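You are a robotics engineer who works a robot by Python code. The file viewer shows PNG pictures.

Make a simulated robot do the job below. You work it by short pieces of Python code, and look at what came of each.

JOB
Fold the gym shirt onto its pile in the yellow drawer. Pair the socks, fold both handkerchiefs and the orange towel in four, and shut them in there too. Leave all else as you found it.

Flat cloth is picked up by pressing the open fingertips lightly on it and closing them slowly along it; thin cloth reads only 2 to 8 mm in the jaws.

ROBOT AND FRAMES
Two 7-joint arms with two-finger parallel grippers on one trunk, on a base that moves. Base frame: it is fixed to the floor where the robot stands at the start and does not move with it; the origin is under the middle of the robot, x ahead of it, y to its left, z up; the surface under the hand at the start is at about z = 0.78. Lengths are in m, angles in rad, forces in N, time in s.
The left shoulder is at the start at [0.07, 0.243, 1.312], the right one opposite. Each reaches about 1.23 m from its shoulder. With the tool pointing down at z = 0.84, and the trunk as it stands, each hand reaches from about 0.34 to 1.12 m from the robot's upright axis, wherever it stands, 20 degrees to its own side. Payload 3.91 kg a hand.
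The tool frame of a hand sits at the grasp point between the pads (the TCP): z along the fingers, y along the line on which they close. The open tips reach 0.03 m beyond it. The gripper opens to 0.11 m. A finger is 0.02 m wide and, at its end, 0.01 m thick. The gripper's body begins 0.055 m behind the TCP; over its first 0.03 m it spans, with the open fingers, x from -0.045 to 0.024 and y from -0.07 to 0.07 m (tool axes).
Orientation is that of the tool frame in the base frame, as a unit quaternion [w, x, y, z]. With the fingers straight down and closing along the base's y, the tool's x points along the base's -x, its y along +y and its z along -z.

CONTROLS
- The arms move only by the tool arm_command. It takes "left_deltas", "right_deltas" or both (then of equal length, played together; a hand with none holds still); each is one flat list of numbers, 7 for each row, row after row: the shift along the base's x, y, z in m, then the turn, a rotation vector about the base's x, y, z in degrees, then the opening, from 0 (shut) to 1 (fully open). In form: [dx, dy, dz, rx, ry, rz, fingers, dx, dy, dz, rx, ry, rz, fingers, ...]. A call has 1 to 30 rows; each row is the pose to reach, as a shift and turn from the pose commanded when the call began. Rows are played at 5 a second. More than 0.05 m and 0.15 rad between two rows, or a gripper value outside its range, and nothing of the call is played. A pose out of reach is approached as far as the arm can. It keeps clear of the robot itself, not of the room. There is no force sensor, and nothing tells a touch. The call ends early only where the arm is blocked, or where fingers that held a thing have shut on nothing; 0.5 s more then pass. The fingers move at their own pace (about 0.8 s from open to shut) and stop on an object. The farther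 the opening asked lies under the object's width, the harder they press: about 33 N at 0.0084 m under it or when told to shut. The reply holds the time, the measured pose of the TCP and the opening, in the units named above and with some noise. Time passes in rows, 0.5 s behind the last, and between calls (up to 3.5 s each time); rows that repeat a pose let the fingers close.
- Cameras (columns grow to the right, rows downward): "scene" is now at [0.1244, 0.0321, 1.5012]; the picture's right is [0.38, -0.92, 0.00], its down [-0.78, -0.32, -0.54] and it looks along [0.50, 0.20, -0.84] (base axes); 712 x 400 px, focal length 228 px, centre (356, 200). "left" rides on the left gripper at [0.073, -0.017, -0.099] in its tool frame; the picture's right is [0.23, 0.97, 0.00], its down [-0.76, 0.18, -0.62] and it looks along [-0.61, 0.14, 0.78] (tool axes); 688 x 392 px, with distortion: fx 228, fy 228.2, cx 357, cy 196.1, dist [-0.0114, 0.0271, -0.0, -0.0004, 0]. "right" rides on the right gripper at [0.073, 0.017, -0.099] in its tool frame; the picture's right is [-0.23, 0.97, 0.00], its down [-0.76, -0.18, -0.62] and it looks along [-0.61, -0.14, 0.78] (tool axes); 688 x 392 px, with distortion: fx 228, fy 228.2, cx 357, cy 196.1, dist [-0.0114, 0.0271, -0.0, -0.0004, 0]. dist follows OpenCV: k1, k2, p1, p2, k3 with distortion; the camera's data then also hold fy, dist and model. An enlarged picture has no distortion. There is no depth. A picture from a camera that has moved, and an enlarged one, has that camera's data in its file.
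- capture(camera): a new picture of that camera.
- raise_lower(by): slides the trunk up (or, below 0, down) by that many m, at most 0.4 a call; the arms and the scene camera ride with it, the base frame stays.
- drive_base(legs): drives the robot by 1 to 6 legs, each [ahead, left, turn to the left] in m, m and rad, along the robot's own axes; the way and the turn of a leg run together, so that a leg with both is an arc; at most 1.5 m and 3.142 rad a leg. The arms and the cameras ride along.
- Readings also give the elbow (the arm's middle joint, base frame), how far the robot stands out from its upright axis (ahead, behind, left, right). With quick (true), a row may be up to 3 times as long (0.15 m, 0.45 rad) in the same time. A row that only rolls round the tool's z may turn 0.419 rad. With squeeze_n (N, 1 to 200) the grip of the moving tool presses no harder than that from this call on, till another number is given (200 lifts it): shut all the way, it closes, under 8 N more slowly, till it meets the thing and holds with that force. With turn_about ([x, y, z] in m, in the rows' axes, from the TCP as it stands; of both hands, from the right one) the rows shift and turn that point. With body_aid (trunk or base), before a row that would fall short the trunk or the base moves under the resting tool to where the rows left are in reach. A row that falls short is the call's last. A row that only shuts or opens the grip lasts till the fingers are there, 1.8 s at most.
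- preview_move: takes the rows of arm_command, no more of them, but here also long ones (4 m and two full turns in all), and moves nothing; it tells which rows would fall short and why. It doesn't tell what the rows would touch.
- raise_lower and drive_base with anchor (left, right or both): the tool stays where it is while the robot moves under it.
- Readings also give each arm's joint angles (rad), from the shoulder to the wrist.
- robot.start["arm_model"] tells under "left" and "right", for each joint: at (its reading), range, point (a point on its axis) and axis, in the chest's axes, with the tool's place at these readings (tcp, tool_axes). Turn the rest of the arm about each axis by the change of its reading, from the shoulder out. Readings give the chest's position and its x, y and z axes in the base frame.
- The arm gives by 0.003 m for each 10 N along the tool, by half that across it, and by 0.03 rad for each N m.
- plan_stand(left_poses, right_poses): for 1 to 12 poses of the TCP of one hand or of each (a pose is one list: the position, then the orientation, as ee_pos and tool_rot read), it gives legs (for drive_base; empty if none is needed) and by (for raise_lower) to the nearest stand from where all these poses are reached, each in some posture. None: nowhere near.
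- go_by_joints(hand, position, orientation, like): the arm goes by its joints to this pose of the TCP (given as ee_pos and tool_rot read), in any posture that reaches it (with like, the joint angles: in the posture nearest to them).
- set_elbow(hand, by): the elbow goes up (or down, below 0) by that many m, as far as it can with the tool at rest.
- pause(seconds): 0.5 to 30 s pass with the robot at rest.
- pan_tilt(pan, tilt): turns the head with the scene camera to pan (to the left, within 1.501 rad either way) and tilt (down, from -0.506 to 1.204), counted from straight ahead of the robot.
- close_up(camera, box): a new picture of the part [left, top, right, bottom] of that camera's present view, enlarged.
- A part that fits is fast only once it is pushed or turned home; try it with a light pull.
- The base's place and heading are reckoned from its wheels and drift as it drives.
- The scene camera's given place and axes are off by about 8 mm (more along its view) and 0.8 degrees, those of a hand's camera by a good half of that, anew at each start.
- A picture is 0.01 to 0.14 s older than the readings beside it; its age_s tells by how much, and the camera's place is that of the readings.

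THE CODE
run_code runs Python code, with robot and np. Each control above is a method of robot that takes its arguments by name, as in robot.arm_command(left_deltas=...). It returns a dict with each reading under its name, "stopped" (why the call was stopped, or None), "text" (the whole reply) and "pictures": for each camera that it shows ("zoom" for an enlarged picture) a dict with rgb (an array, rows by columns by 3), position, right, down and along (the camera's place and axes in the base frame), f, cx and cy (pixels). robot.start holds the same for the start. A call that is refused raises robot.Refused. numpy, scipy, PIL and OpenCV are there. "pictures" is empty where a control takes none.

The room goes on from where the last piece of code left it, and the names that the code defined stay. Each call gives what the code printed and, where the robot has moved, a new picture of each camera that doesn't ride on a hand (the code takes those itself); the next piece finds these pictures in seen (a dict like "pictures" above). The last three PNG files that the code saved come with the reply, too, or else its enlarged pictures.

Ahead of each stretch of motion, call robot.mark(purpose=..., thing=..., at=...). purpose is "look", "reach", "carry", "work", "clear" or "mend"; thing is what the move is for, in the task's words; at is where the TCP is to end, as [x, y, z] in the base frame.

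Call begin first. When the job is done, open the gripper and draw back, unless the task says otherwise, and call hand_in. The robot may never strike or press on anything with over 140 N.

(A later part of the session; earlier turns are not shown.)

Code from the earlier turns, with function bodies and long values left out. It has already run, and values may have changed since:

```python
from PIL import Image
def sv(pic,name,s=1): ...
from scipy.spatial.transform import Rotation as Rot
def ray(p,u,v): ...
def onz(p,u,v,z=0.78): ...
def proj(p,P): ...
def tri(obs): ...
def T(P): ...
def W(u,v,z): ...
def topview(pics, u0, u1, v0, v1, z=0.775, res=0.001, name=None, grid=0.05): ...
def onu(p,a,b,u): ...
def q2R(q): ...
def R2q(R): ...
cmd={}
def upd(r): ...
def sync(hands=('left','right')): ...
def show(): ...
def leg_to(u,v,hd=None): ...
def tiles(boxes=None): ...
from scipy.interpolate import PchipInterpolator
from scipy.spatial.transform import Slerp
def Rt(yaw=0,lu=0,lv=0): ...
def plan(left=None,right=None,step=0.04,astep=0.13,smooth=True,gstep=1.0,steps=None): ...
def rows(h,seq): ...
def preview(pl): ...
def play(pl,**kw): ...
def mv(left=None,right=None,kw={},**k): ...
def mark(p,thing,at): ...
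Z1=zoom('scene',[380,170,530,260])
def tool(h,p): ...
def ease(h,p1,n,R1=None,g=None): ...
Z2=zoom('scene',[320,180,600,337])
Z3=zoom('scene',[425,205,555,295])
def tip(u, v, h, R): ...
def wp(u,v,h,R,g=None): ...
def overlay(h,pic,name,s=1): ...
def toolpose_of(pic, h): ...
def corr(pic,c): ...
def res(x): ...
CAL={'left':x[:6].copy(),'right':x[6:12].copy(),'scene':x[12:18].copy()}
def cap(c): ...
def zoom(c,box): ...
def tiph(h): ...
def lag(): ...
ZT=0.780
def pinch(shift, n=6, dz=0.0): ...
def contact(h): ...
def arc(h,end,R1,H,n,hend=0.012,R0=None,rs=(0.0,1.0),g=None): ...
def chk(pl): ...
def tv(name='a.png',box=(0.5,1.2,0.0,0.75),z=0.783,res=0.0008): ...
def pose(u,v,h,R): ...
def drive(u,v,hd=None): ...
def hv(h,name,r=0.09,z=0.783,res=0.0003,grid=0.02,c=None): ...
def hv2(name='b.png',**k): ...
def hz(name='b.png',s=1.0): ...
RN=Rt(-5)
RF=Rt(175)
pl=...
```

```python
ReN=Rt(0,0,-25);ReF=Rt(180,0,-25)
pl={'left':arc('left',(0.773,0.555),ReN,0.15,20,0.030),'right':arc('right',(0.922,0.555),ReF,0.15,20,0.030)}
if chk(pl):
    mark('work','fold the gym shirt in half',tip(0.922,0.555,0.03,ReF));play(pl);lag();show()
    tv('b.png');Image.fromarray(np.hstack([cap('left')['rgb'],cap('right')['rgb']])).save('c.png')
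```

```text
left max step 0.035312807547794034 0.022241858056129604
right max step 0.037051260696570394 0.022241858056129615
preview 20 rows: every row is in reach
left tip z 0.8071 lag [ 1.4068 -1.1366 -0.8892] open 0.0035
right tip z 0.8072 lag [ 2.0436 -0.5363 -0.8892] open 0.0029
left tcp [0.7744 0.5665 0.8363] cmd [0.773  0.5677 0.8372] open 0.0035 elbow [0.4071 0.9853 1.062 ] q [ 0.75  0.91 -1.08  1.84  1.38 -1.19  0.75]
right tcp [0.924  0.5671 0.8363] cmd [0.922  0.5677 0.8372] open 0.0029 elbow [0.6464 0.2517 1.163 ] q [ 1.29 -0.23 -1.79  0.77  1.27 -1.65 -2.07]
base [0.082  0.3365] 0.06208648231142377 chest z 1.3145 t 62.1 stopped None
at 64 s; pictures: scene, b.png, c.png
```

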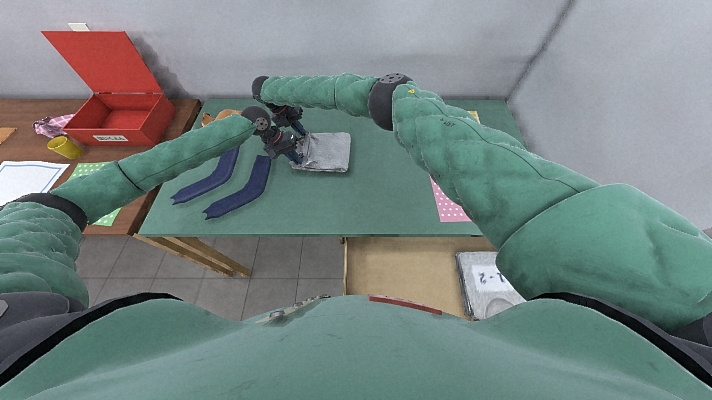

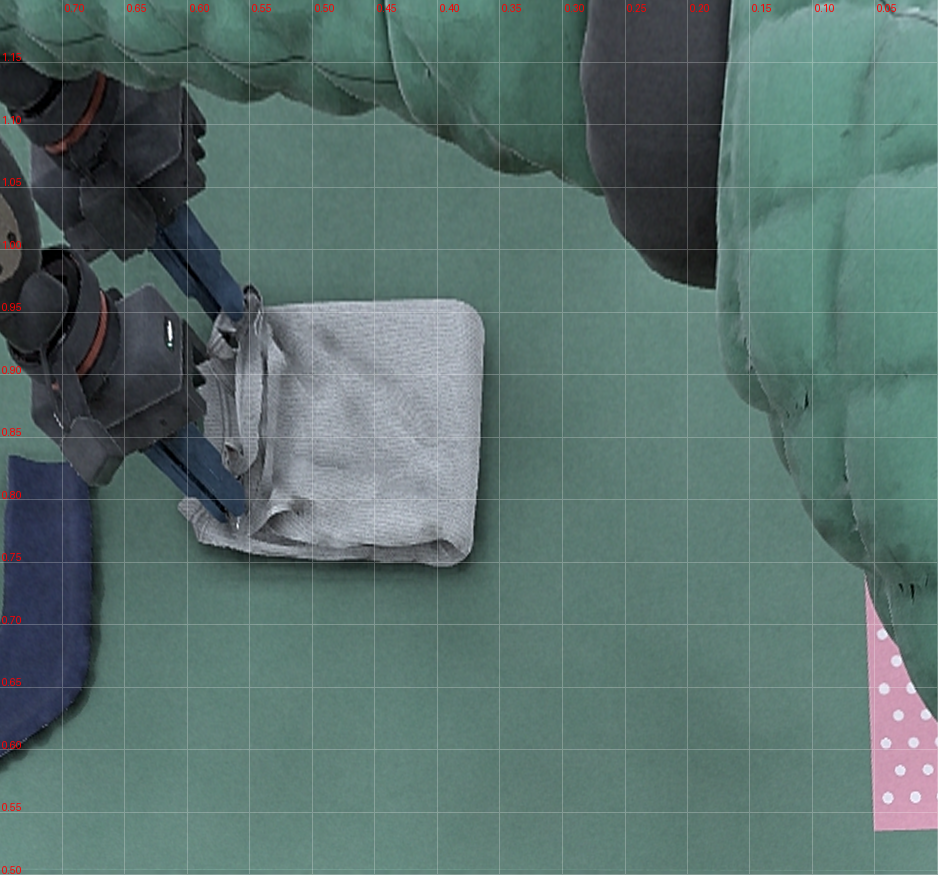

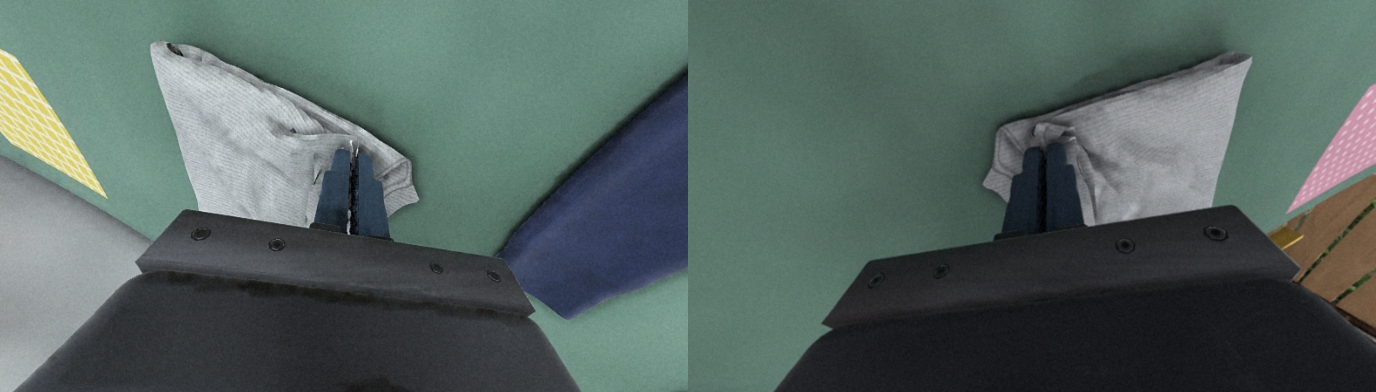

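```python
mark('clear','gym shirt, hem',tip(0.922,0.57,0.07,Rt(180)))
mv(left=[wp(0.773,0.557,0.028,Rt(0,0,-15),0.022),wp(0.773,0.570,0.021,Rt(0,0,-5),0.022),wp(0.773,0.607,0.017,Rt(0),0.022),wp(0.773,0.60,0.06,Rt(0),0.03),wp(0.773,0.50,0.075,Rt(0),0.045)],
   right=[wp(0.922,0.557,0.028,Rt(180,0,-15),0.022),wp(0.922,0.570,0.021,Rt(180,0,-5),0.022),wp(0.922,0.607,0.017,Rt(180),0.022),wp(0.922,0.60,0.06,Rt(180),0.03),wp(0.922,0.50,0.075,Rt(180),0.045)],steps=[0.02,0.02,0.015,0.03,0.04],gstep=0.1)
show();tv('a.png',box=(0.65,1.05,0.28,0.7),res=0.0005,z=0.79);Image.fromarray(np.hstack([cap('left')['rgb'],cap('right')['rgb']])).save('c.png')
```

```text
preview 12 rows: every row is in reach
left tcp [0.7751 0.4974 0.8846] cmd [0.773 0.5   0.885] open 0.0449 elbow [0.4989 0.9177 1.072 ] q [ 0.94  0.74 -1.23  1.9   1.1  -1.61  1.07]
right tcp [0.9229 0.4992 0.8841] cmd [0.922 0.5   0.885] open 0.0448 elbow [0.6723 0.0709 1.171 ] q [ 1.31  0.11 -1.63  1.21  1.35 -1.4  -2.01]
base [0.082  0.3364] 0.06208648231142377 chest z 1.3154 t 67.1 stopped None
at 67 s; pictures: scene, a.png, c.png
```

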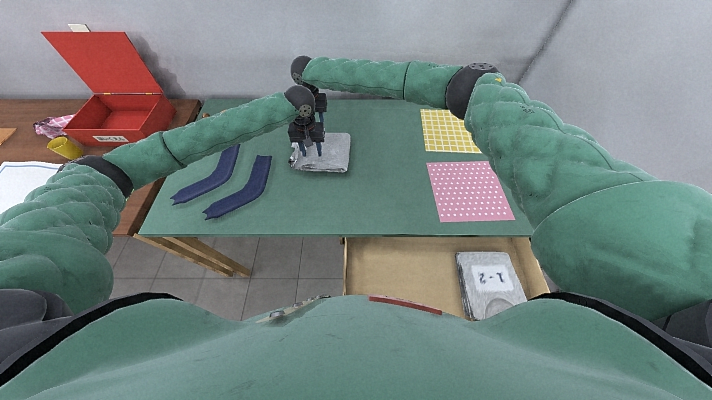

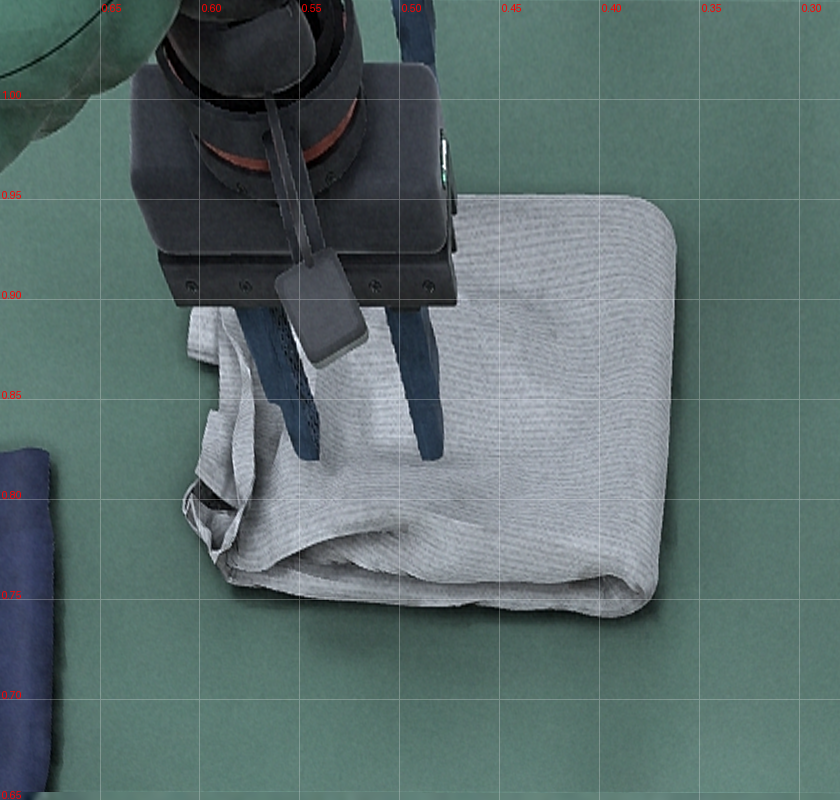

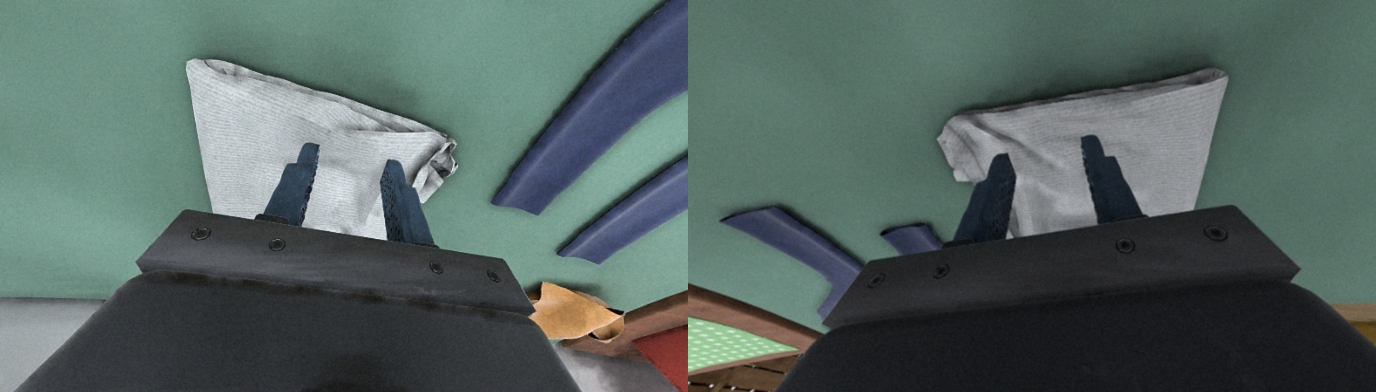

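```python
RN=Rt(-3);RF=Rt(177)
mark('reach','folded gym shirt',tip(0.914,0.380,0.035,RF))
mv(left=[wp(0.773,0.43,0.06,RN,0.042),wp(0.772,0.389,0.036,RN,0.042)],right=[wp(0.916,0.425,0.06,RF,0.042),wp(0.914,0.380,0.036,RF,0.042)]);lag()
hv2('b.png',z=0.791);hz('c.png')
```

```text
preview 4 rows: every row is in reach
left tip z 0.8154 lag [ 1.7589 -1.9145 -0.5   ] open 0.0419
right tip z 0.8154 lag [ 1.2283 -1.2166 -0.5   ] open 0.0418
at 73 s; pictures: scene, b.png, c.png
```

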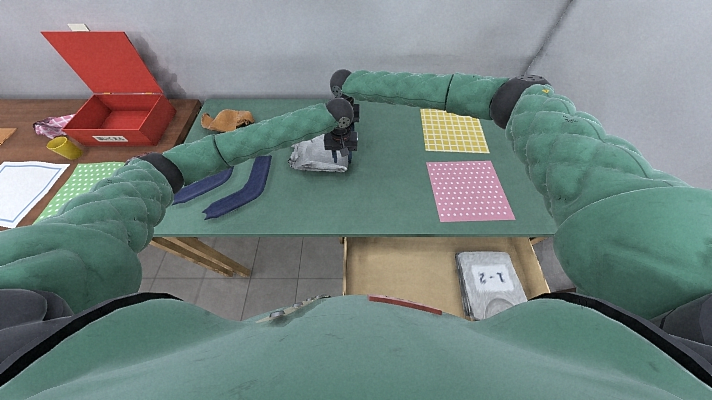

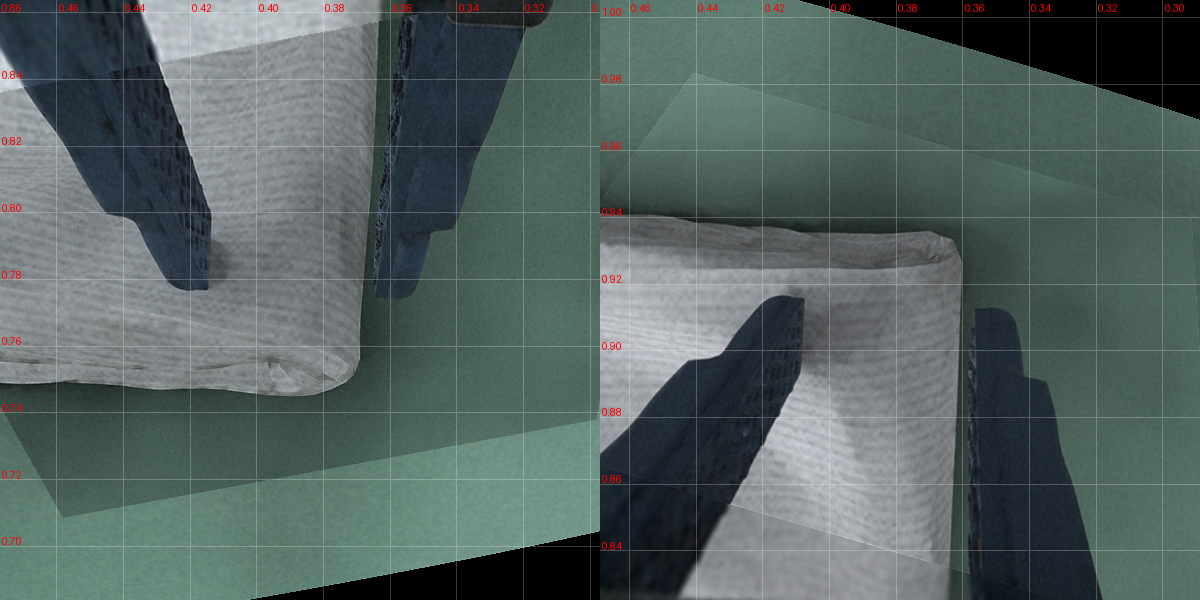

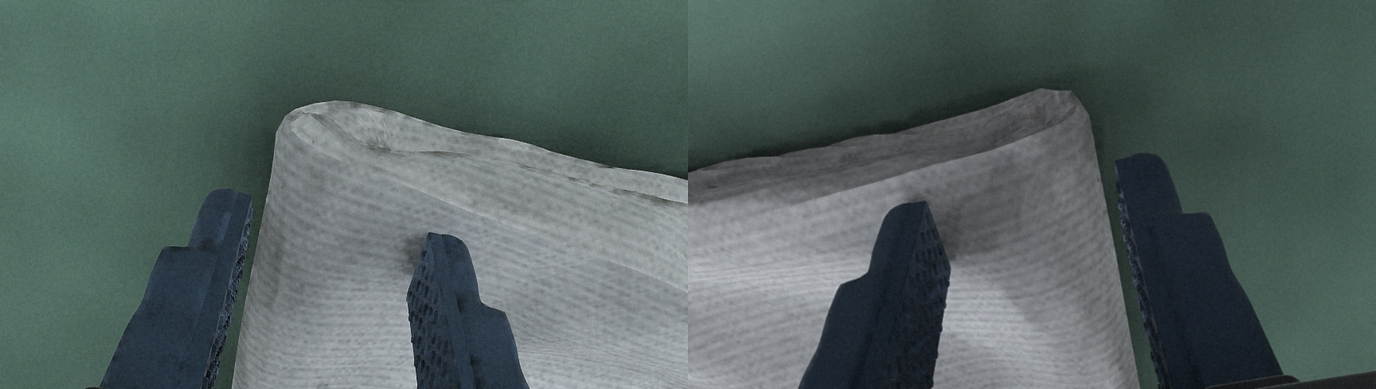

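```python
RN2=Rt(-3,0,6);RF2=Rt(177,0,6)
mark('reach','folded gym shirt',tip(0.911,0.380,0.005,RF2))
mv(left=[wp(0.772,0.388,0.015,RN2),wp(0.772,0.388,0.005,RN2)],right=[wp(0.911,0.379,0.015,RF2),wp(0.911,0.379,0.005,RF2)],steps=[0.015,0.006]);lag()
mark('work','grip the folded gym shirt',tip(0.911,0.385,0.005,RF2))
pinch({'left':(0.0,0.005),'right':(0.0,0.005)},n=5);lag();hz('b.png')
```

```text
preview 4 rows: every row is in reach
left tip z 0.7839 lag [ 1.3615 -1.6055  1.4623] open 0.042
right tip z 0.7837 lag [ 1.1522 -1.0651  1.3623] open 0.0419
left tip z 0.7883 lag [ 1.7161 -2.732   4.0623] open 0.0076
right tip z 0.7862 lag [ 1.5593 -2.3229  1.9623] open 0.0077
at 78 s; pictures: scene, b.png
```

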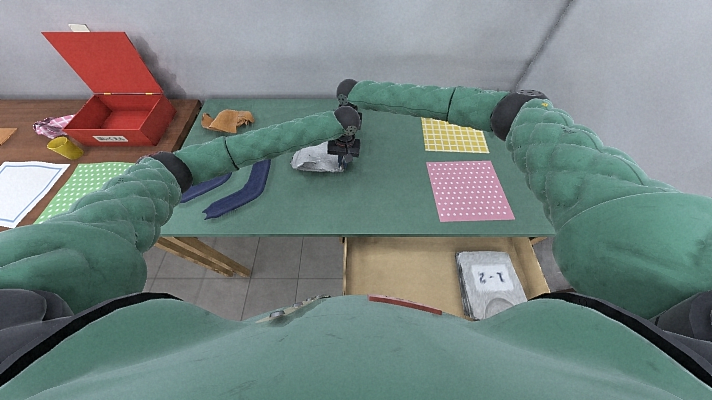

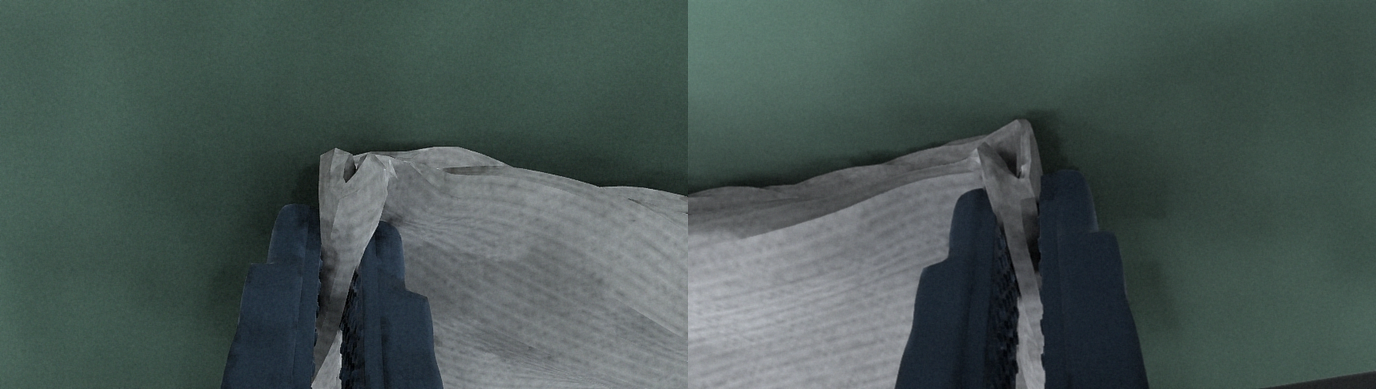

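```python
def tipc(h):
    p0,R,_=cmd[h];return T(p0+0.03*R.apply([0,0,1]))-[0,0,ZT]
def pair(keys,step=0.04,astep=0.125,n=None,d=None):
    # keys: (u,v,h of the middle of the tips, direction left->right in deg from +U, left R, right R)
    a,b=tipc('left'),tipc('right');d0=np.linalg.norm((b-a)[:2])/2;d=d or d0
    K=np.array([list((a+b)/2)+[np.degrees(np.arctan2(b[1]-a[1],b[0]-a[0]))]]+[list(k[:4]) for k in keys])
    RLs=[cmd['left'][1]]+[k[4] for k in keys];RRs=[cmd['right'][1]]+[k[5] for k in keys]
    dt=[max((np.linalg.norm(K[i+1,:3]-K[i,:3])+d*abs(np.radians(K[i+1,3]-K[i,3]))*0.5)/step,(RLs[i+1]*RLs[i].inv()).magnitude()/astep,(RRs[i+1]*RRs[i].inv()).magnitude()/astep,1e-3) for i in range(len(keys))]
    t=np.r_[0,np.cumsum(dt)];N=n or int(np.ceil(t[-1]))+2
    while True:
        w=np.ones(N);w[0]=w[-1]=0.35
        if N>4:w[1]=w[-2]=0.75
        ts=np.minimum(np.cumsum(w)/w.sum()*t[-1],t[-1])
        X=PchipInterpolator(t,K)(ts);out={};ok=True
        for h,Rs,sg in(('left',RLs,-1),('right',RRs,1)):
            rr=Slerp(t,Rot.concatenate(Rs))(ts);seq=[]
            for i in range(N):
                an=np.radians(X[i,3]);dd=d0+(d-d0)*ts[i]/t[-1];dh=(b[2]-a[2])/2*(1-min(1,ts[i]/t[1]))
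                seq.append((W(X[i,0]+sg*dd*np.cos(an),X[i,1]+sg*dd*np.sin(an),ZT+X[i,2]+sg*dh)-0.03*rr[i].apply([0,0,1]),rr[i],cmd[h][2]))
            out[h]=seq;pr=[cmd[h]]+seq
            if any(np.linalg.norm(p[0]-q[0])>0.049 or (p[1].inv()*q[1]).magnitude()>0.148 for p,q in zip(pr,pr[1:])): ok=False
        if ok: return out
        N+=1
pl=pair([(0.84,0.41,0.12,-4,Rt(-4),Rt(176)),(0.82,0.40,0.25,-15,Rt(-15,5),Rt(165,5)),(0.74,0.29,0.29,-90,Rt(-90,15),Rt(90,15))])
if chk(pl):
    mark('carry','folded gym shirt',(0.74,0.22,1.1));play(pl);lag();show()
    sv(zoom('scene',[260,40,500,200]),'a.png',1.4)
```

```text
left max step 0.04493543765393729 0.12314850384339389
right max step 0.04566787537012049 0.12314850384339388
preview 19 rows: every row is in reach
left tip z 1.0680 lag [ 0.9491 -0.9738 -0.2778] open 0.007
right tip z 1.0676 lag [ 1.681  -1.3665 -0.7778] open 0.0069
left tcp [0.7332 0.3587 1.0987] cmd [0.7322 0.3596 1.099 ] open 0.007 elbow [0.609  0.8498 1.213 ] q [ 1.34  0.59 -1.38  2.13  1.17 -1.7  -0.1 ]
right tcp [0.7339 0.219  1.0982] cmd [0.7322 0.2204 1.099 ] open 0.0069 elbow [ 0.5517 -0.2637  1.245 ] q [ 1.39  0.79 -1.43  2.19  1.21 -1.6  -0.2 ]
base [0.082  0.3364] 0.06208648231142377 chest z 1.3146 t 87.6 stopped None
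at 88 s; pictures: scene, a.png
```

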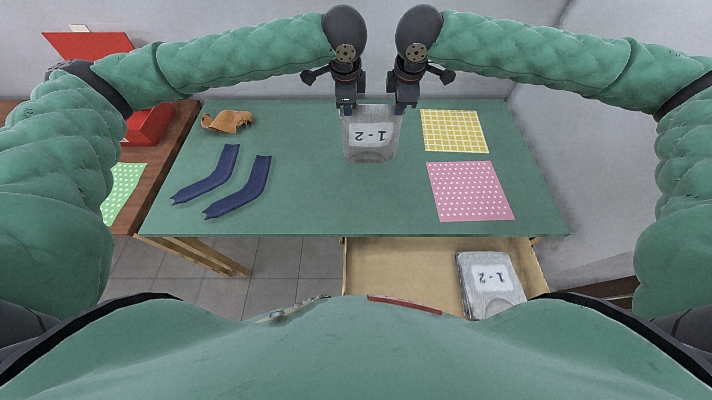

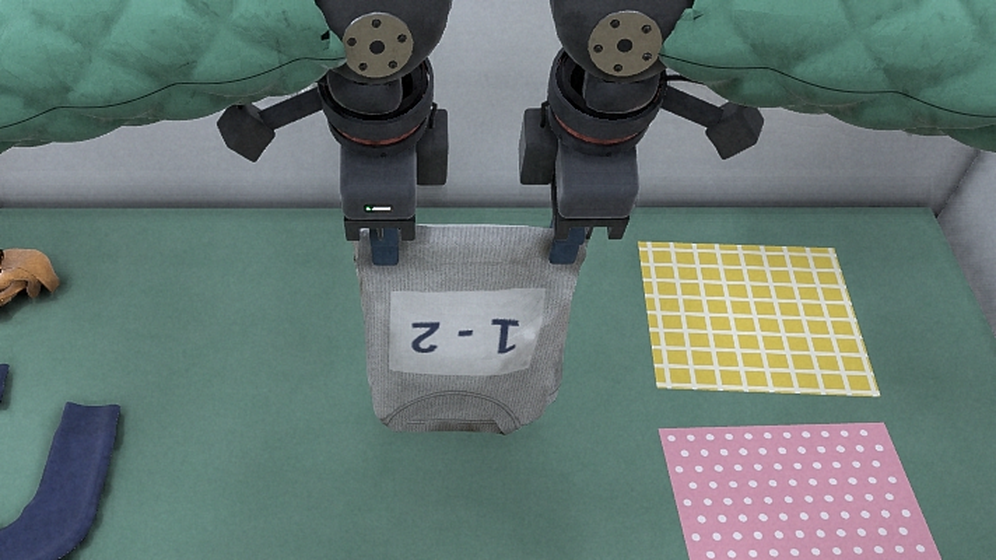

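```python
mark('carry','folded gym shirt',(0.41,0.04,1.1))
r=robot.drive_base(legs=[[-0.25,0,0],[-0.08,-0.176,0]]);upd(r);sync();show()
sc=cap('scene');Z5=zoom('scene',[330,100,500,215]);sv(Z5,'a.png',1.6)
topview([sc,Z5],0.1,0.6,-0.35,0.45,z=0.68,res=0.0007,name='b.png')
```

```text
left tcp [0.3986 0.1811 1.0975] cmd [0.3986 0.1811 1.0975] open 0.0071 elbow [0.2737 0.6715 1.212 ] q [ 1.34  0.59 -1.38  2.12  1.17 -1.7  -0.1 ]
right tcp [0.3986 0.0424 1.0981] cmd [0.3986 0.0424 1.0981] open 0.0069 elbow [ 0.2145 -0.4412  1.245 ] q [ 1.39  0.78 -1.43  2.19  1.21 -1.6  -0.2 ]
base [-0.256   0.1579] -0.2243924152539881 chest z 1.3146 t 91.8 stopped None
at 93 s; pictures: scene, a.png, b.png
```

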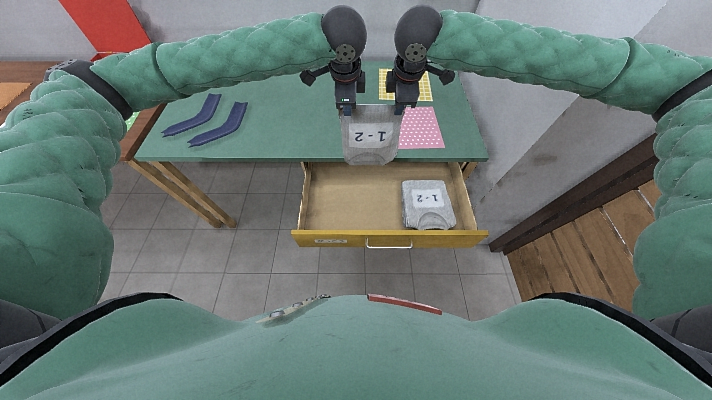

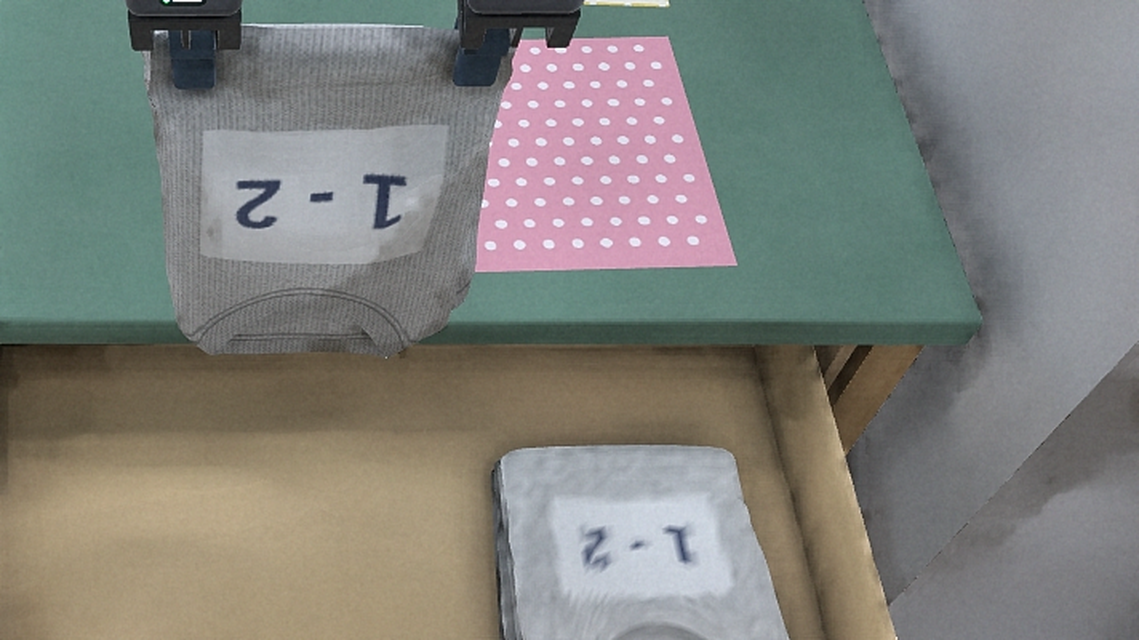

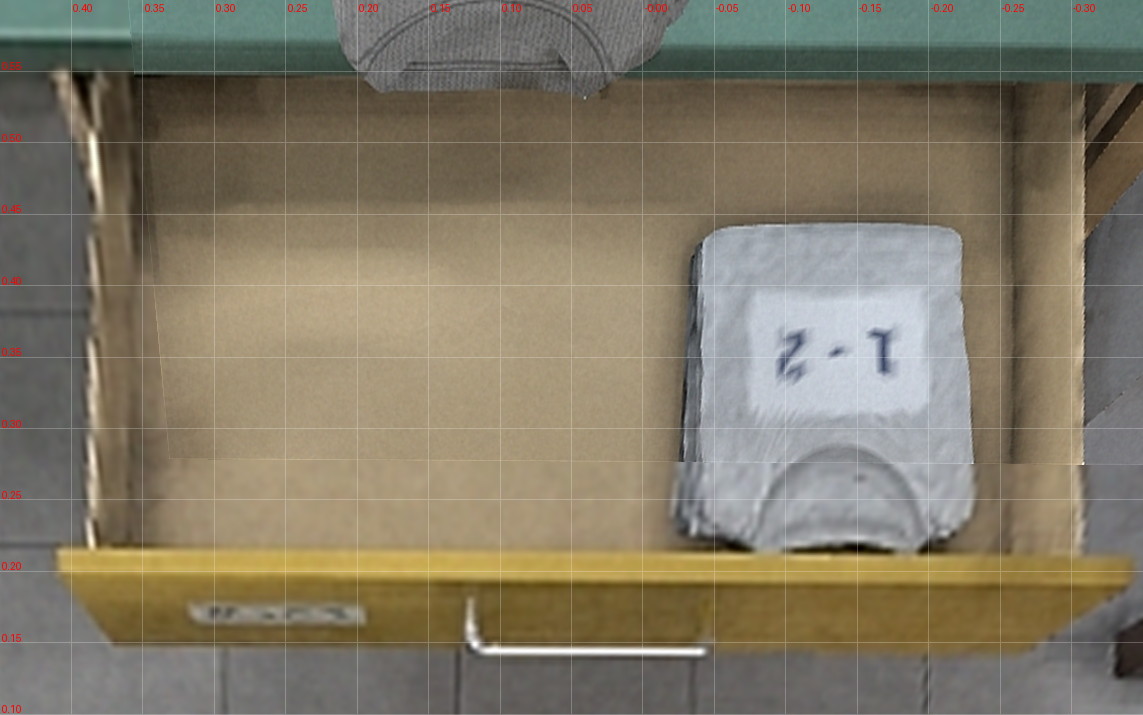

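```python
Z1c=corr(Z1,CAL['scene']);Z3c=corr(Z3,CAL['scene']);Z2c=corr(Z2,CAL['scene'])
print('pink corner now',T(onz(Z5,737/1.6,265/1.6,0.781)),'before',T(onz(Z1c,881/1.5,190/1.5,0.781)))
dr=T(onz(Z5,737/1.6,265/1.6,0.781))-T(onz(Z1c,881/1.5,190/1.5,0.781));print('drift',dr)
for zz in(0.66,0.67,0.68,0.69,0.70):
    print(zz,T(onz(Z5,639/1.6,545/1.6,zz)),T(onz(Z3c,568/1.8,290/1.8,zz))+dr-[0.0502,0,0])
for a,b in[(387,357),(210,352),(180,330),(468,305)]:
    print('hang',[T(onu(Z5,a/1.6,b/1.6,uu)) for uu in(0.40,0.41,0.42)])
print(tipc('left'),tipc('right'))
Z6=zoom('scene',[385,165,500,250]);sv(Z6,'a.png',1.5)
Image.fromarray(np.hstack([cap('left')['rgb'],cap('right')['rgb']])).save('c.png')
```

```text
pink corner now [ 0.5358 -0.2122  0.781 ] before [ 0.5436 -0.2082  0.781 ]
drift [-0.0078 -0.004   0.    ]
0.66 [ 0.3648 -0.1442  0.66  ] [ 0.3666 -0.1422  0.66  ]
0.67 [ 0.359  -0.1406  0.67  ] [ 0.363  -0.1365  0.67  ]
0.68 [ 0.3532 -0.137   0.68  ] [ 0.3594 -0.1309  0.68  ]
0.69 [ 0.3474 -0.1334  0.69  ] [ 0.3558 -0.1252  0.69  ]
0.7 [ 0.3416 -0.1298  0.7   ] [ 0.3522 -0.1195  0.7   ]
hang [array([0.4   , 0.0634, 0.8446]), array([0.41  , 0.0616, 0.8321]), array([0.42  , 0.0598, 0.8196])]
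hang [array([0.4   , 0.1783, 0.8507]), array([0.41  , 0.1787, 0.8384]), array([0.42  , 0.1791, 0.826 ])]
hang [array([0.4   , 0.1967, 0.8727]), array([0.41  , 0.1974, 0.8608]), array([0.42  , 0.1982, 0.8488])]
hang [array([0.4   , 0.0183, 0.8948]), array([0.41  , 0.0156, 0.8832]), array([0.42  , 0.013 , 0.8717])]
[0.4063 0.181  0.2885] [0.4064 0.0424 0.2891]
at 94 s; pictures: a.png, c.png
```

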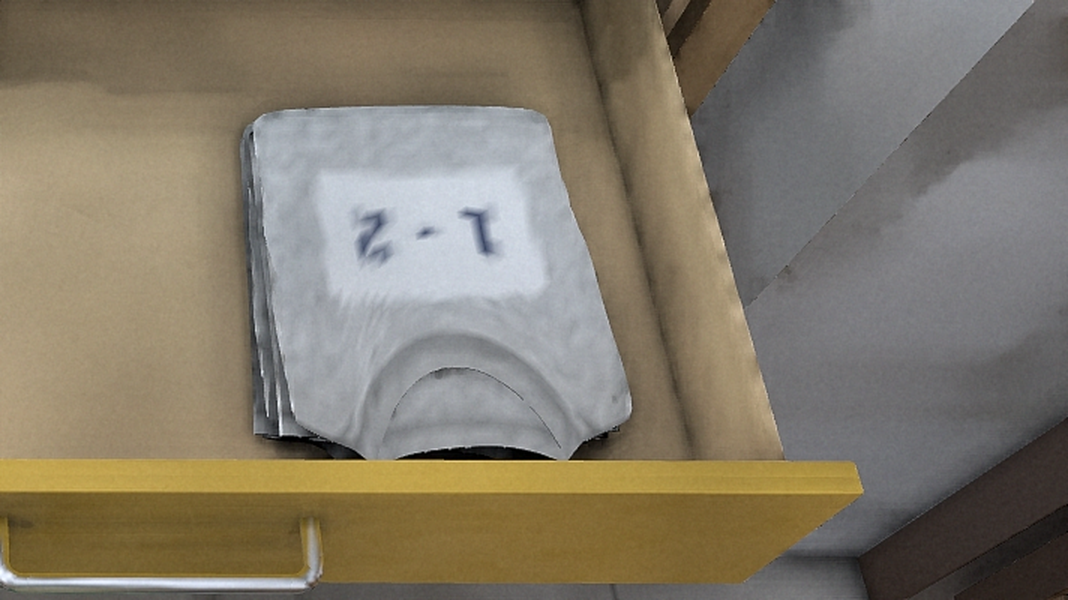

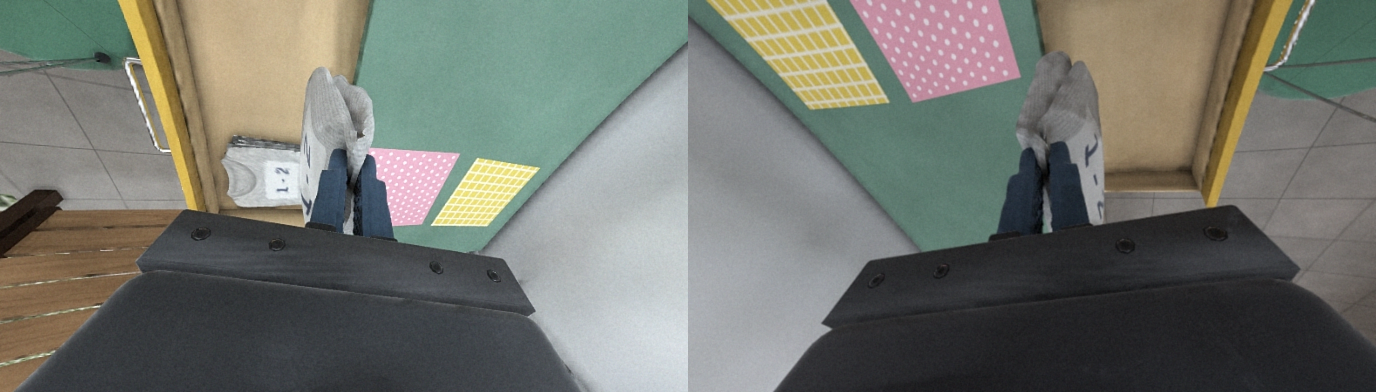

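```python
LZ=zoom('left',[200,120,340,220]);sv(LZ,'a.png',1.5);L5=cap('left')
X,e=tri([(L5,283,186),(Z6,428/1.5,231/1.5)]);print(T(X),e)
X,e=tri([(L5,222,160),(Z6,368/1.5,459/1.5)]);print(T(X),e)
for zz in (0.665,):
  for a,b in[(255,120),(548,114),(632,415),(295,422),(368,459),(570,459),(400,106)]: print(T(onz(Z6,a/1.5,b/1.5,zz)))
print('front top',T(onz(Z6,400/1.5,461/1.5,0.752)),T(onz(Z6,400/1.5,492/1.5,0.752)),'side',T(onz(Z6,780/1.5,455/1.5,0.745)),T(onz(Z6,670/1.5,40/1.5,0.745)))
print('table edge',T(onz(Z5,700/1.6,320/1.6,0.78)))
```

```text
[ 0.3743 -0.1524  0.6568] [np.float64(0.007778558472743572), np.float64(0.00777855847274352)]
[ 0.23   -0.0964  0.6367] [np.float64(0.0019345082747183016), np.float64(0.001934508274718204)]
[ 0.4437 -0.0479  0.665 ]
[ 0.447  -0.2309  0.665 ]
[ 0.2429 -0.2379  0.665 ]
[ 0.2397 -0.0486  0.665 ]
[ 0.2173 -0.0863  0.665 ]
[ 0.2166 -0.1978  0.665 ]
[ 0.4537 -0.1397  0.665 ]
front top [ 0.1807 -0.0765  0.752 ] [ 0.1645 -0.074   0.752 ] side [ 0.1857 -0.2689  0.745 ] [ 0.4436 -0.2743  0.745 ]
table edge [ 0.484  -0.1754  0.78  ]
at 94 s; pictures: a.png
```

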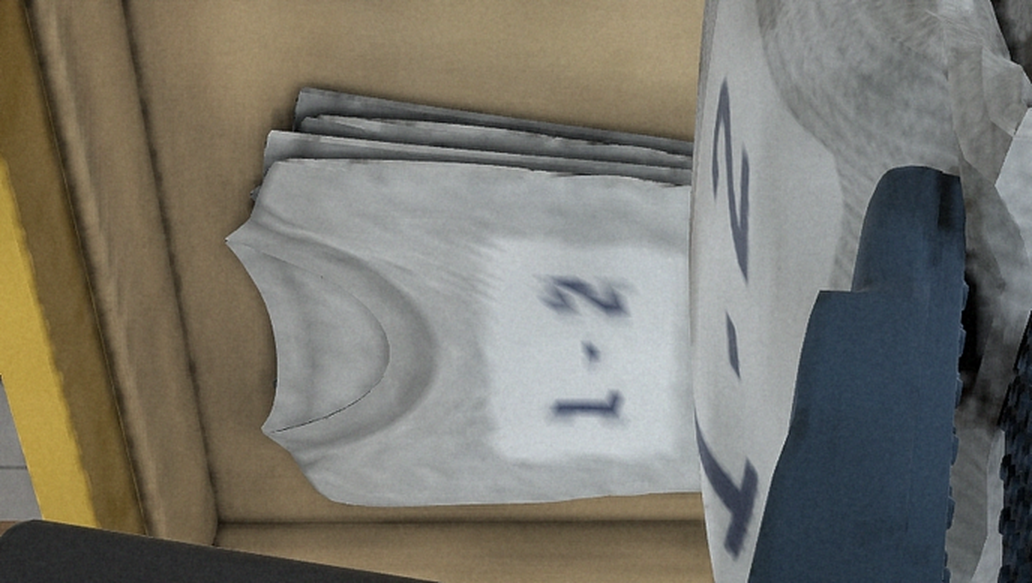

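```python
for a,b in[((594,353),(428,231)),((226,240),(366,461)),((262,428),(571,460)),((273,162),(295,422)),((299,89),(254,434))]:
    X,e=tri([(LZ,a[0]/1.5,a[1]/1.5),(Z6,b[0]/1.5,b[1]/1.5)]);print(T(X),e)
print('pink corner by hand cams',T(onz(L5,459,153,0.781)),T(onz(Z5,668/1.6,37/1.6,0.781)),T(onz(L5,421,225,0.781)))
print('floor corner',[T(onz(LZ,218/1.5,523/1.5,zz)) for zz in(0.62,0.63,0.64)])
```

```text
[ 0.3794 -0.1534  0.6388] [np.float64(0.0014153500611609187), np.float64(0.0014153500611610156)]
[ 0.2269 -0.0944  0.6433] [np.float64(0.0032801347686089604), np.float64(0.0032801347686090246)]
[ 0.2286 -0.2114  0.6335] [np.float64(0.0003723832594552636), np.float64(0.00037238325945522234)]
[ 0.2495 -0.0553  0.645 ] [np.float64(0.0018834671517382953), np.float64(0.0018834671517382693)]
[ 0.2564 -0.0384  0.6115] [np.float64(0.0018916644994719494), np.float64(0.001891664499471939)]
pink corner by hand cams [0.7871 0.0548 0.781 ] [ 0.7918 -0.2045  0.781 ] [ 0.7992 -0.2079  0.781 ]
floor corner [array([ 0.1984, -0.2872,  0.62  ]), array([ 0.2011, -0.2777,  0.63  ]), array([ 0.2039, -0.2682,  0.64  ])]
at 94 s; pictures: none, as the robot has not moved
```

```python
pl=pair([(0.27,-0.09,0.20,-90,Rt(-90,10),Rt(90,10)),(0.228,-0.146,0.120,-90,Rt(-90,8),Rt(90,8))],step=0.035)
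ok=chk(pl)
sav=dict(cmd)
for h in pl: cmd[h]=list(pl[h][-1])
chk(pair([(0.33,-0.146,0.0,-90,Rt(-90,4),Rt(90,4)),(0.44,-0.146,-0.077,-90,Rt(-90,0),Rt(90,0))],step=0.025)) if False else None
cmd.update(sav)
ok2=preview(pair([(0.27,-0.09,0.20,-90,Rt(-90,10),Rt(90,10)),(0.228,-0.146,0.120,-90,Rt(-90,8),Rt(90,8)),(0.44,-0.146,-0.077,-90,Rt(-90,0),Rt(90,0))],step=0.035))
if ok and ok2:
    mark('carry','folded gym shirt',(0.228,-0.215,0.93));play(pl);show()
    sv(zoom('scene',[380,130,540,250]),'a.png',1.5);L6=cap('left');R6=cap('right');Image.fromarray(np.hstack([L6['rgb'],R6['rgb']])).save('c.png')
```

```text
left max step 0.03488381127293437 0.010754562975559887
right max step 0.034893447869225006 0.011021741614841294
preview 13 rows: every row is in reach
preview 21 rows: every row is in reach
left tcp [ 0.2225 -0.0783  0.9305] cmd [ 0.2238 -0.0767  0.9297] open 0.007 elbow [0.3165 0.4084 1.106 ] q [ 1.18  0.08 -1.64  1.97  1.04 -1.67  0.31]
right tcp [ 0.2224 -0.2175  0.9299] cmd [ 0.2238 -0.2153  0.9297] open 0.0068 elbow [-0.0818 -0.6123  1.256 ] q [ 1.08  1.41 -1.56  2.41  1.03 -1.25 -0.49]
base [-0.2558  0.1583] -0.2243924152539881 chest z 1.3144 t 96.9 stopped None
at 98 s; pictures: scene, a.png, c.png
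```

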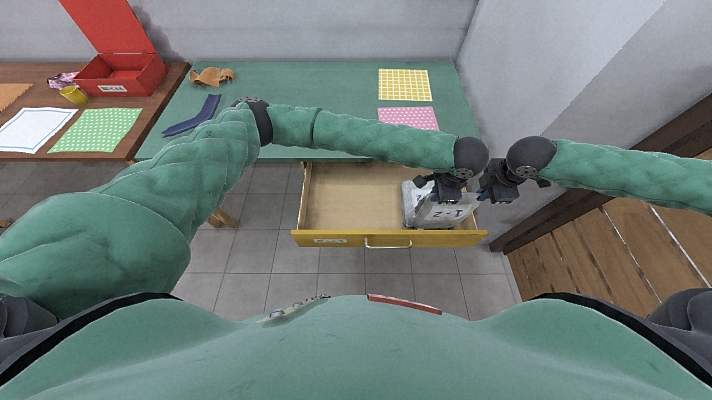

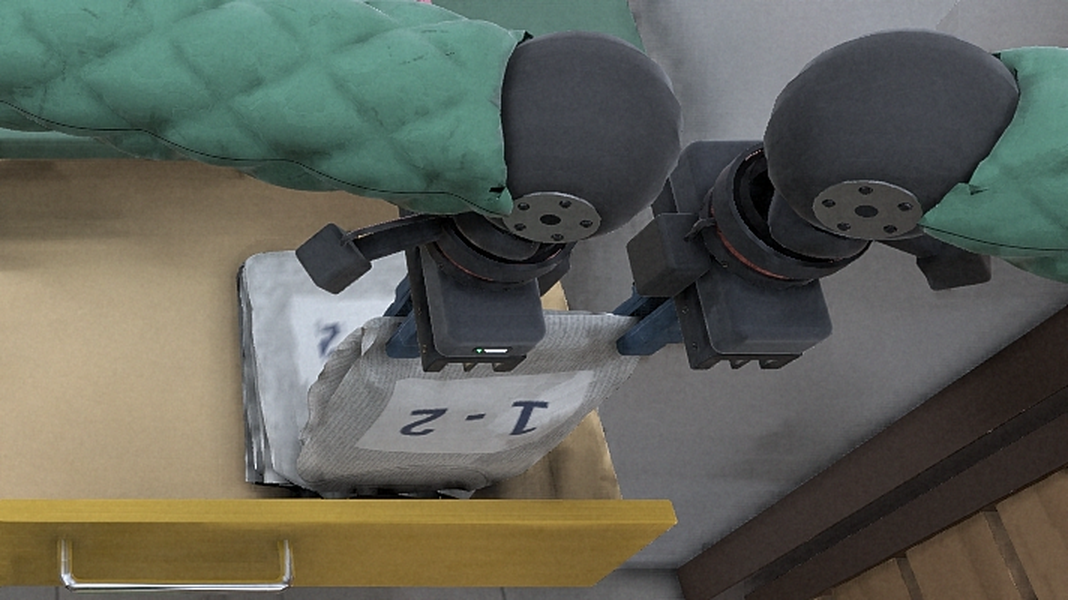

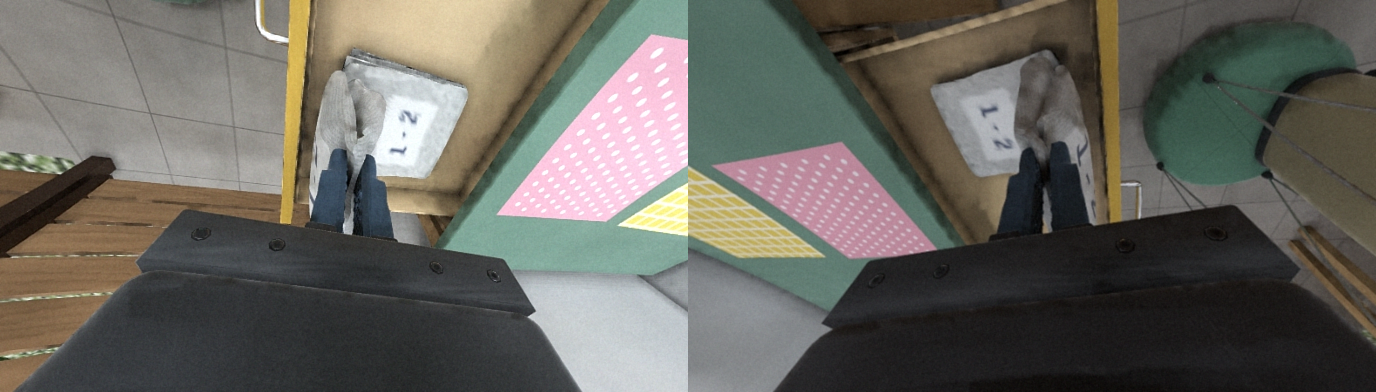

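```python
La=zoom('left',[320,40,500,190]);Ra=zoom('right',[220,40,400,190]);Image.fromarray(np.hstack([La['rgb'],Ra['rgb']])).save('a.png')
X,e=tri([(L6,404,133),(R6,305,125)]);print('dash',T(X),e)
X,e=tri([(L6,496,214),(R6,154,142)]);print('pink',T(X),e)
print('edge',T(onz(L6,625,0,0.78)),T(onz(L6,445,250,0.78)),T(onz(R6,60,0,0.78)),T(onz(R6,255,240,0.78)))
for a,b in[(468,90),(427,178)]: print(T(onz(L6,a,b,0.648)))
for a,b in[(243,88),(288,176)]: print(T(onz(R6,a,b,0.648)))
```

```text
dash [ 0.3835 -0.1518  0.6309] [np.float64(0.0011963479511674755), np.float64(0.001196347951167595)]
pink [ 0.5428 -0.215   0.7747] [np.float64(0.0003233349839595764), np.float64(0.00032333498395967626)]
edge [0.472  0.0597 0.78  ] [ 0.4878 -0.3159  0.78  ] [ 0.4937 -0.348   0.78  ] [ 0.499  -0.0043  0.78  ]
[ 0.4577 -0.0522  0.648 ]
[ 0.465  -0.2358  0.648 ]
[ 0.459  -0.2371  0.648 ]
[ 0.4587 -0.0556  0.648 ]
at 98 s; pictures: a.png
```

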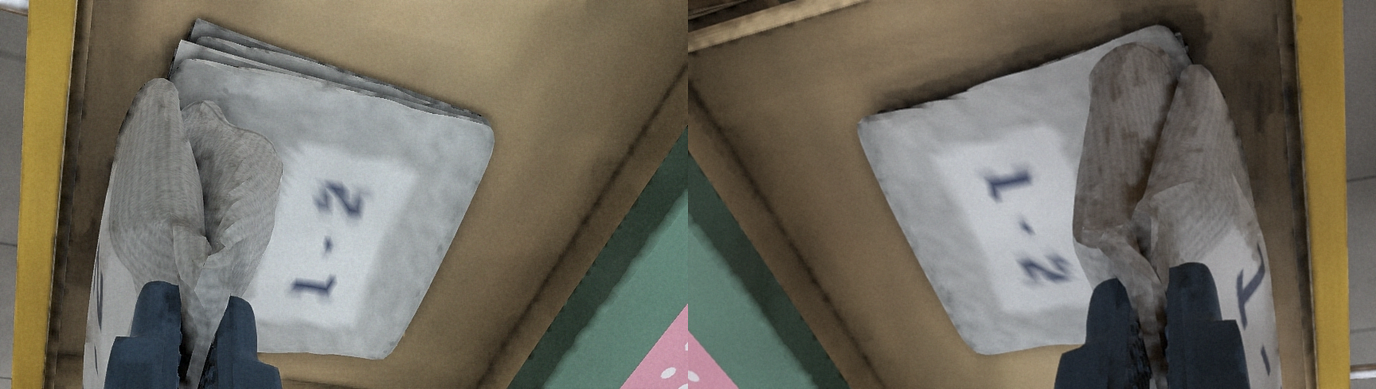

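```python
A=lambda l:(Rt(-90,l),Rt(90,l))
pl=pair([(0.238,-0.145,0.097,-90,*A(7)),(0.30,-0.145,0.038,-90,*A(5)),(0.38,-0.145,-0.036,-90,*A(2)),(0.439,-0.145,-0.074,-90,*A(0))],step=0.022)
if chk(pl):
    mark('carry','folded gym shirt',(0.439,-0.215,0.736));play(pl);show();lag()
    sv(zoom('scene',[380,130,540,250]),'a.png',1.5);L6=cap('left');R6=cap('right');Image.fromarray(np.hstack([L6['rgb'],R6['rgb']])).save('c.png')
```

```text
left max step 0.021163901011117148 0.010644872442080738
right max step 0.02116390101111719 0.010644872442080741
preview 16 rows: every row is in reach
left tcp [ 0.4378 -0.0774  0.7368] cmd [ 0.439  -0.0757  0.736 ] open 0.007 elbow [0.2912 0.3876 1.055 ] q [ 1.08  0.04 -1.66  1.31  1.11 -1.35 -0.23]
right tcp [ 0.4386 -0.2159  0.7361] cmd [ 0.439  -0.2143  0.736 ] open 0.0068 elbow [ 0.0974 -0.5139  1.147 ] q [ 1.05  0.98 -1.61  1.7   1.19 -1.15 -0.76]
base [-0.2558  0.1583] -0.2243924152539881 chest z 1.315 t 101.5 stopped None
left tip z 0.7067 lag [-1.2    -1.7406  0.8   ] open 0.007
right tip z 0.7061 lag [-0.4024 -1.6326  0.1   ] open 0.0068
at 102 s; pictures: scene, a.png, c.png
```

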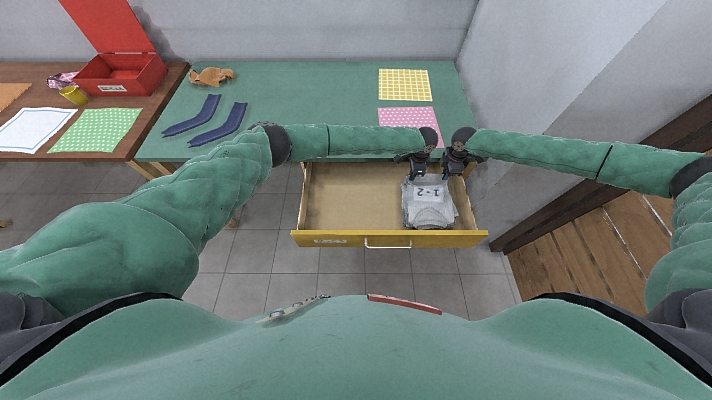

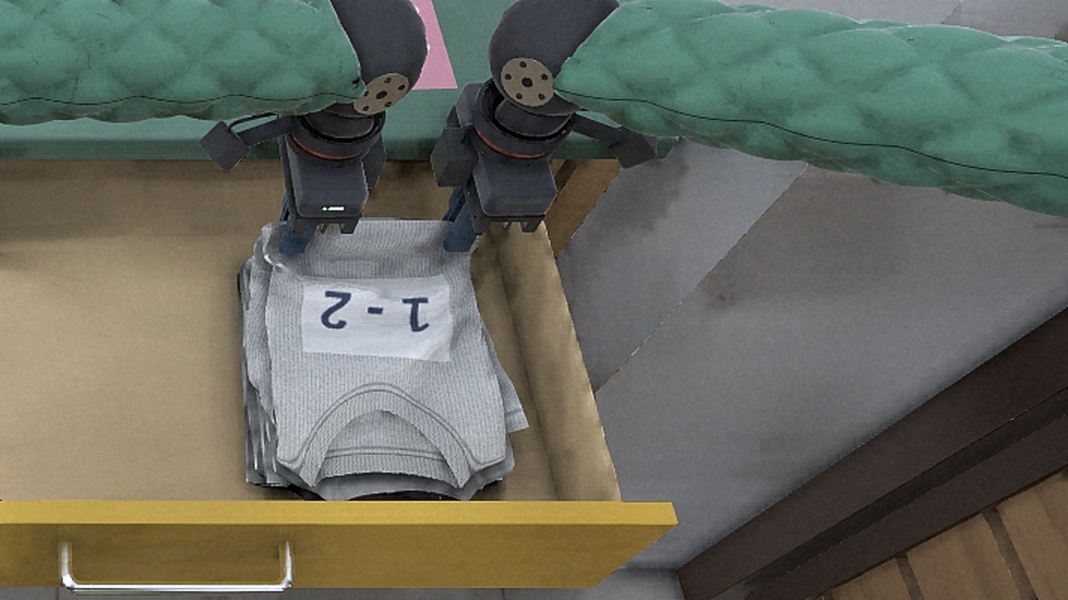

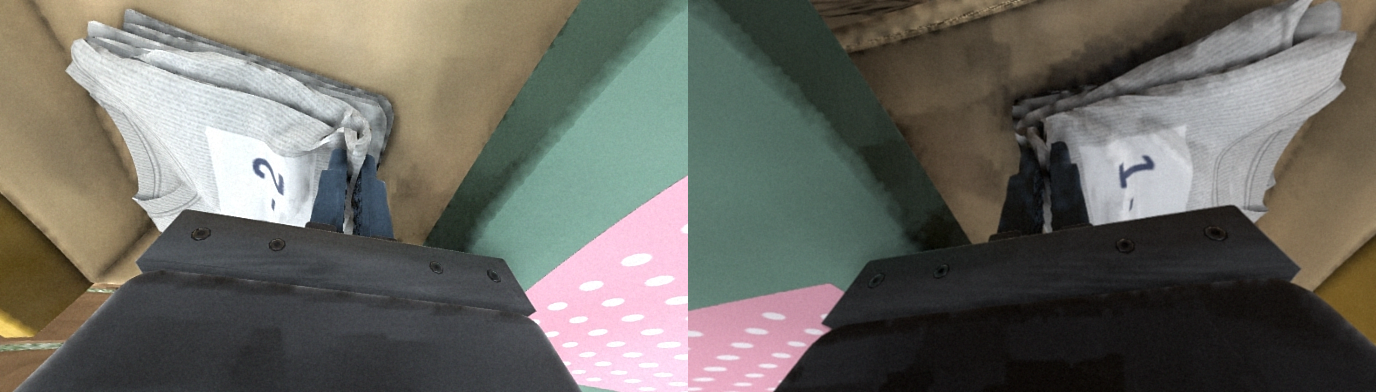

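```python
mark('clear','gym shirt on its pile',(0.43,-0.215,0.90))
mv(left=[wp(0.438,-0.076,-0.074,Rt(-90),0.034),wp(0.436,-0.076,-0.04,Rt(-90),0.034),wp(0.43,-0.03,0.09,Rt(-80),0.034)],
   right=[wp(0.438,-0.214,-0.074,Rt(90),0.034),wp(0.436,-0.214,-0.04,Rt(90),0.034),wp(0.43,-0.2,0.09,Rt(70),0.034)],steps=[0.02,0.02,0.04],gstep=0.1)
show();sv(zoom('scene',[385,155,500,240]),'a.png',1.5);Image.fromarray(np.hstack([cap('left')['rgb'],cap('right')['rgb']])).save('c.png')
```

```text
preview 9 rows: every row is in reach
left tcp [ 0.4284 -0.0316  0.9006] cmd [ 0.43 -0.03  0.9 ] open 0.034 elbow [0.3197 0.4592 1.123 ] q [ 1.21  0.18 -1.55  1.6   1.21 -1.54  0.03]
right tcp [ 0.4291 -0.2019  0.9004] cmd [ 0.43 -0.2   0.9 ] open 0.0338 elbow [ 0.0781 -0.5437  1.206 ] q [ 1.18  1.08 -1.52  1.92  1.3  -1.36 -0.36]
base [-0.2559  0.1582] -0.2243924152539881 chest z 1.3144 t 104.0 stopped None
at 104 s; pictures: scene, a.png, c.png
```

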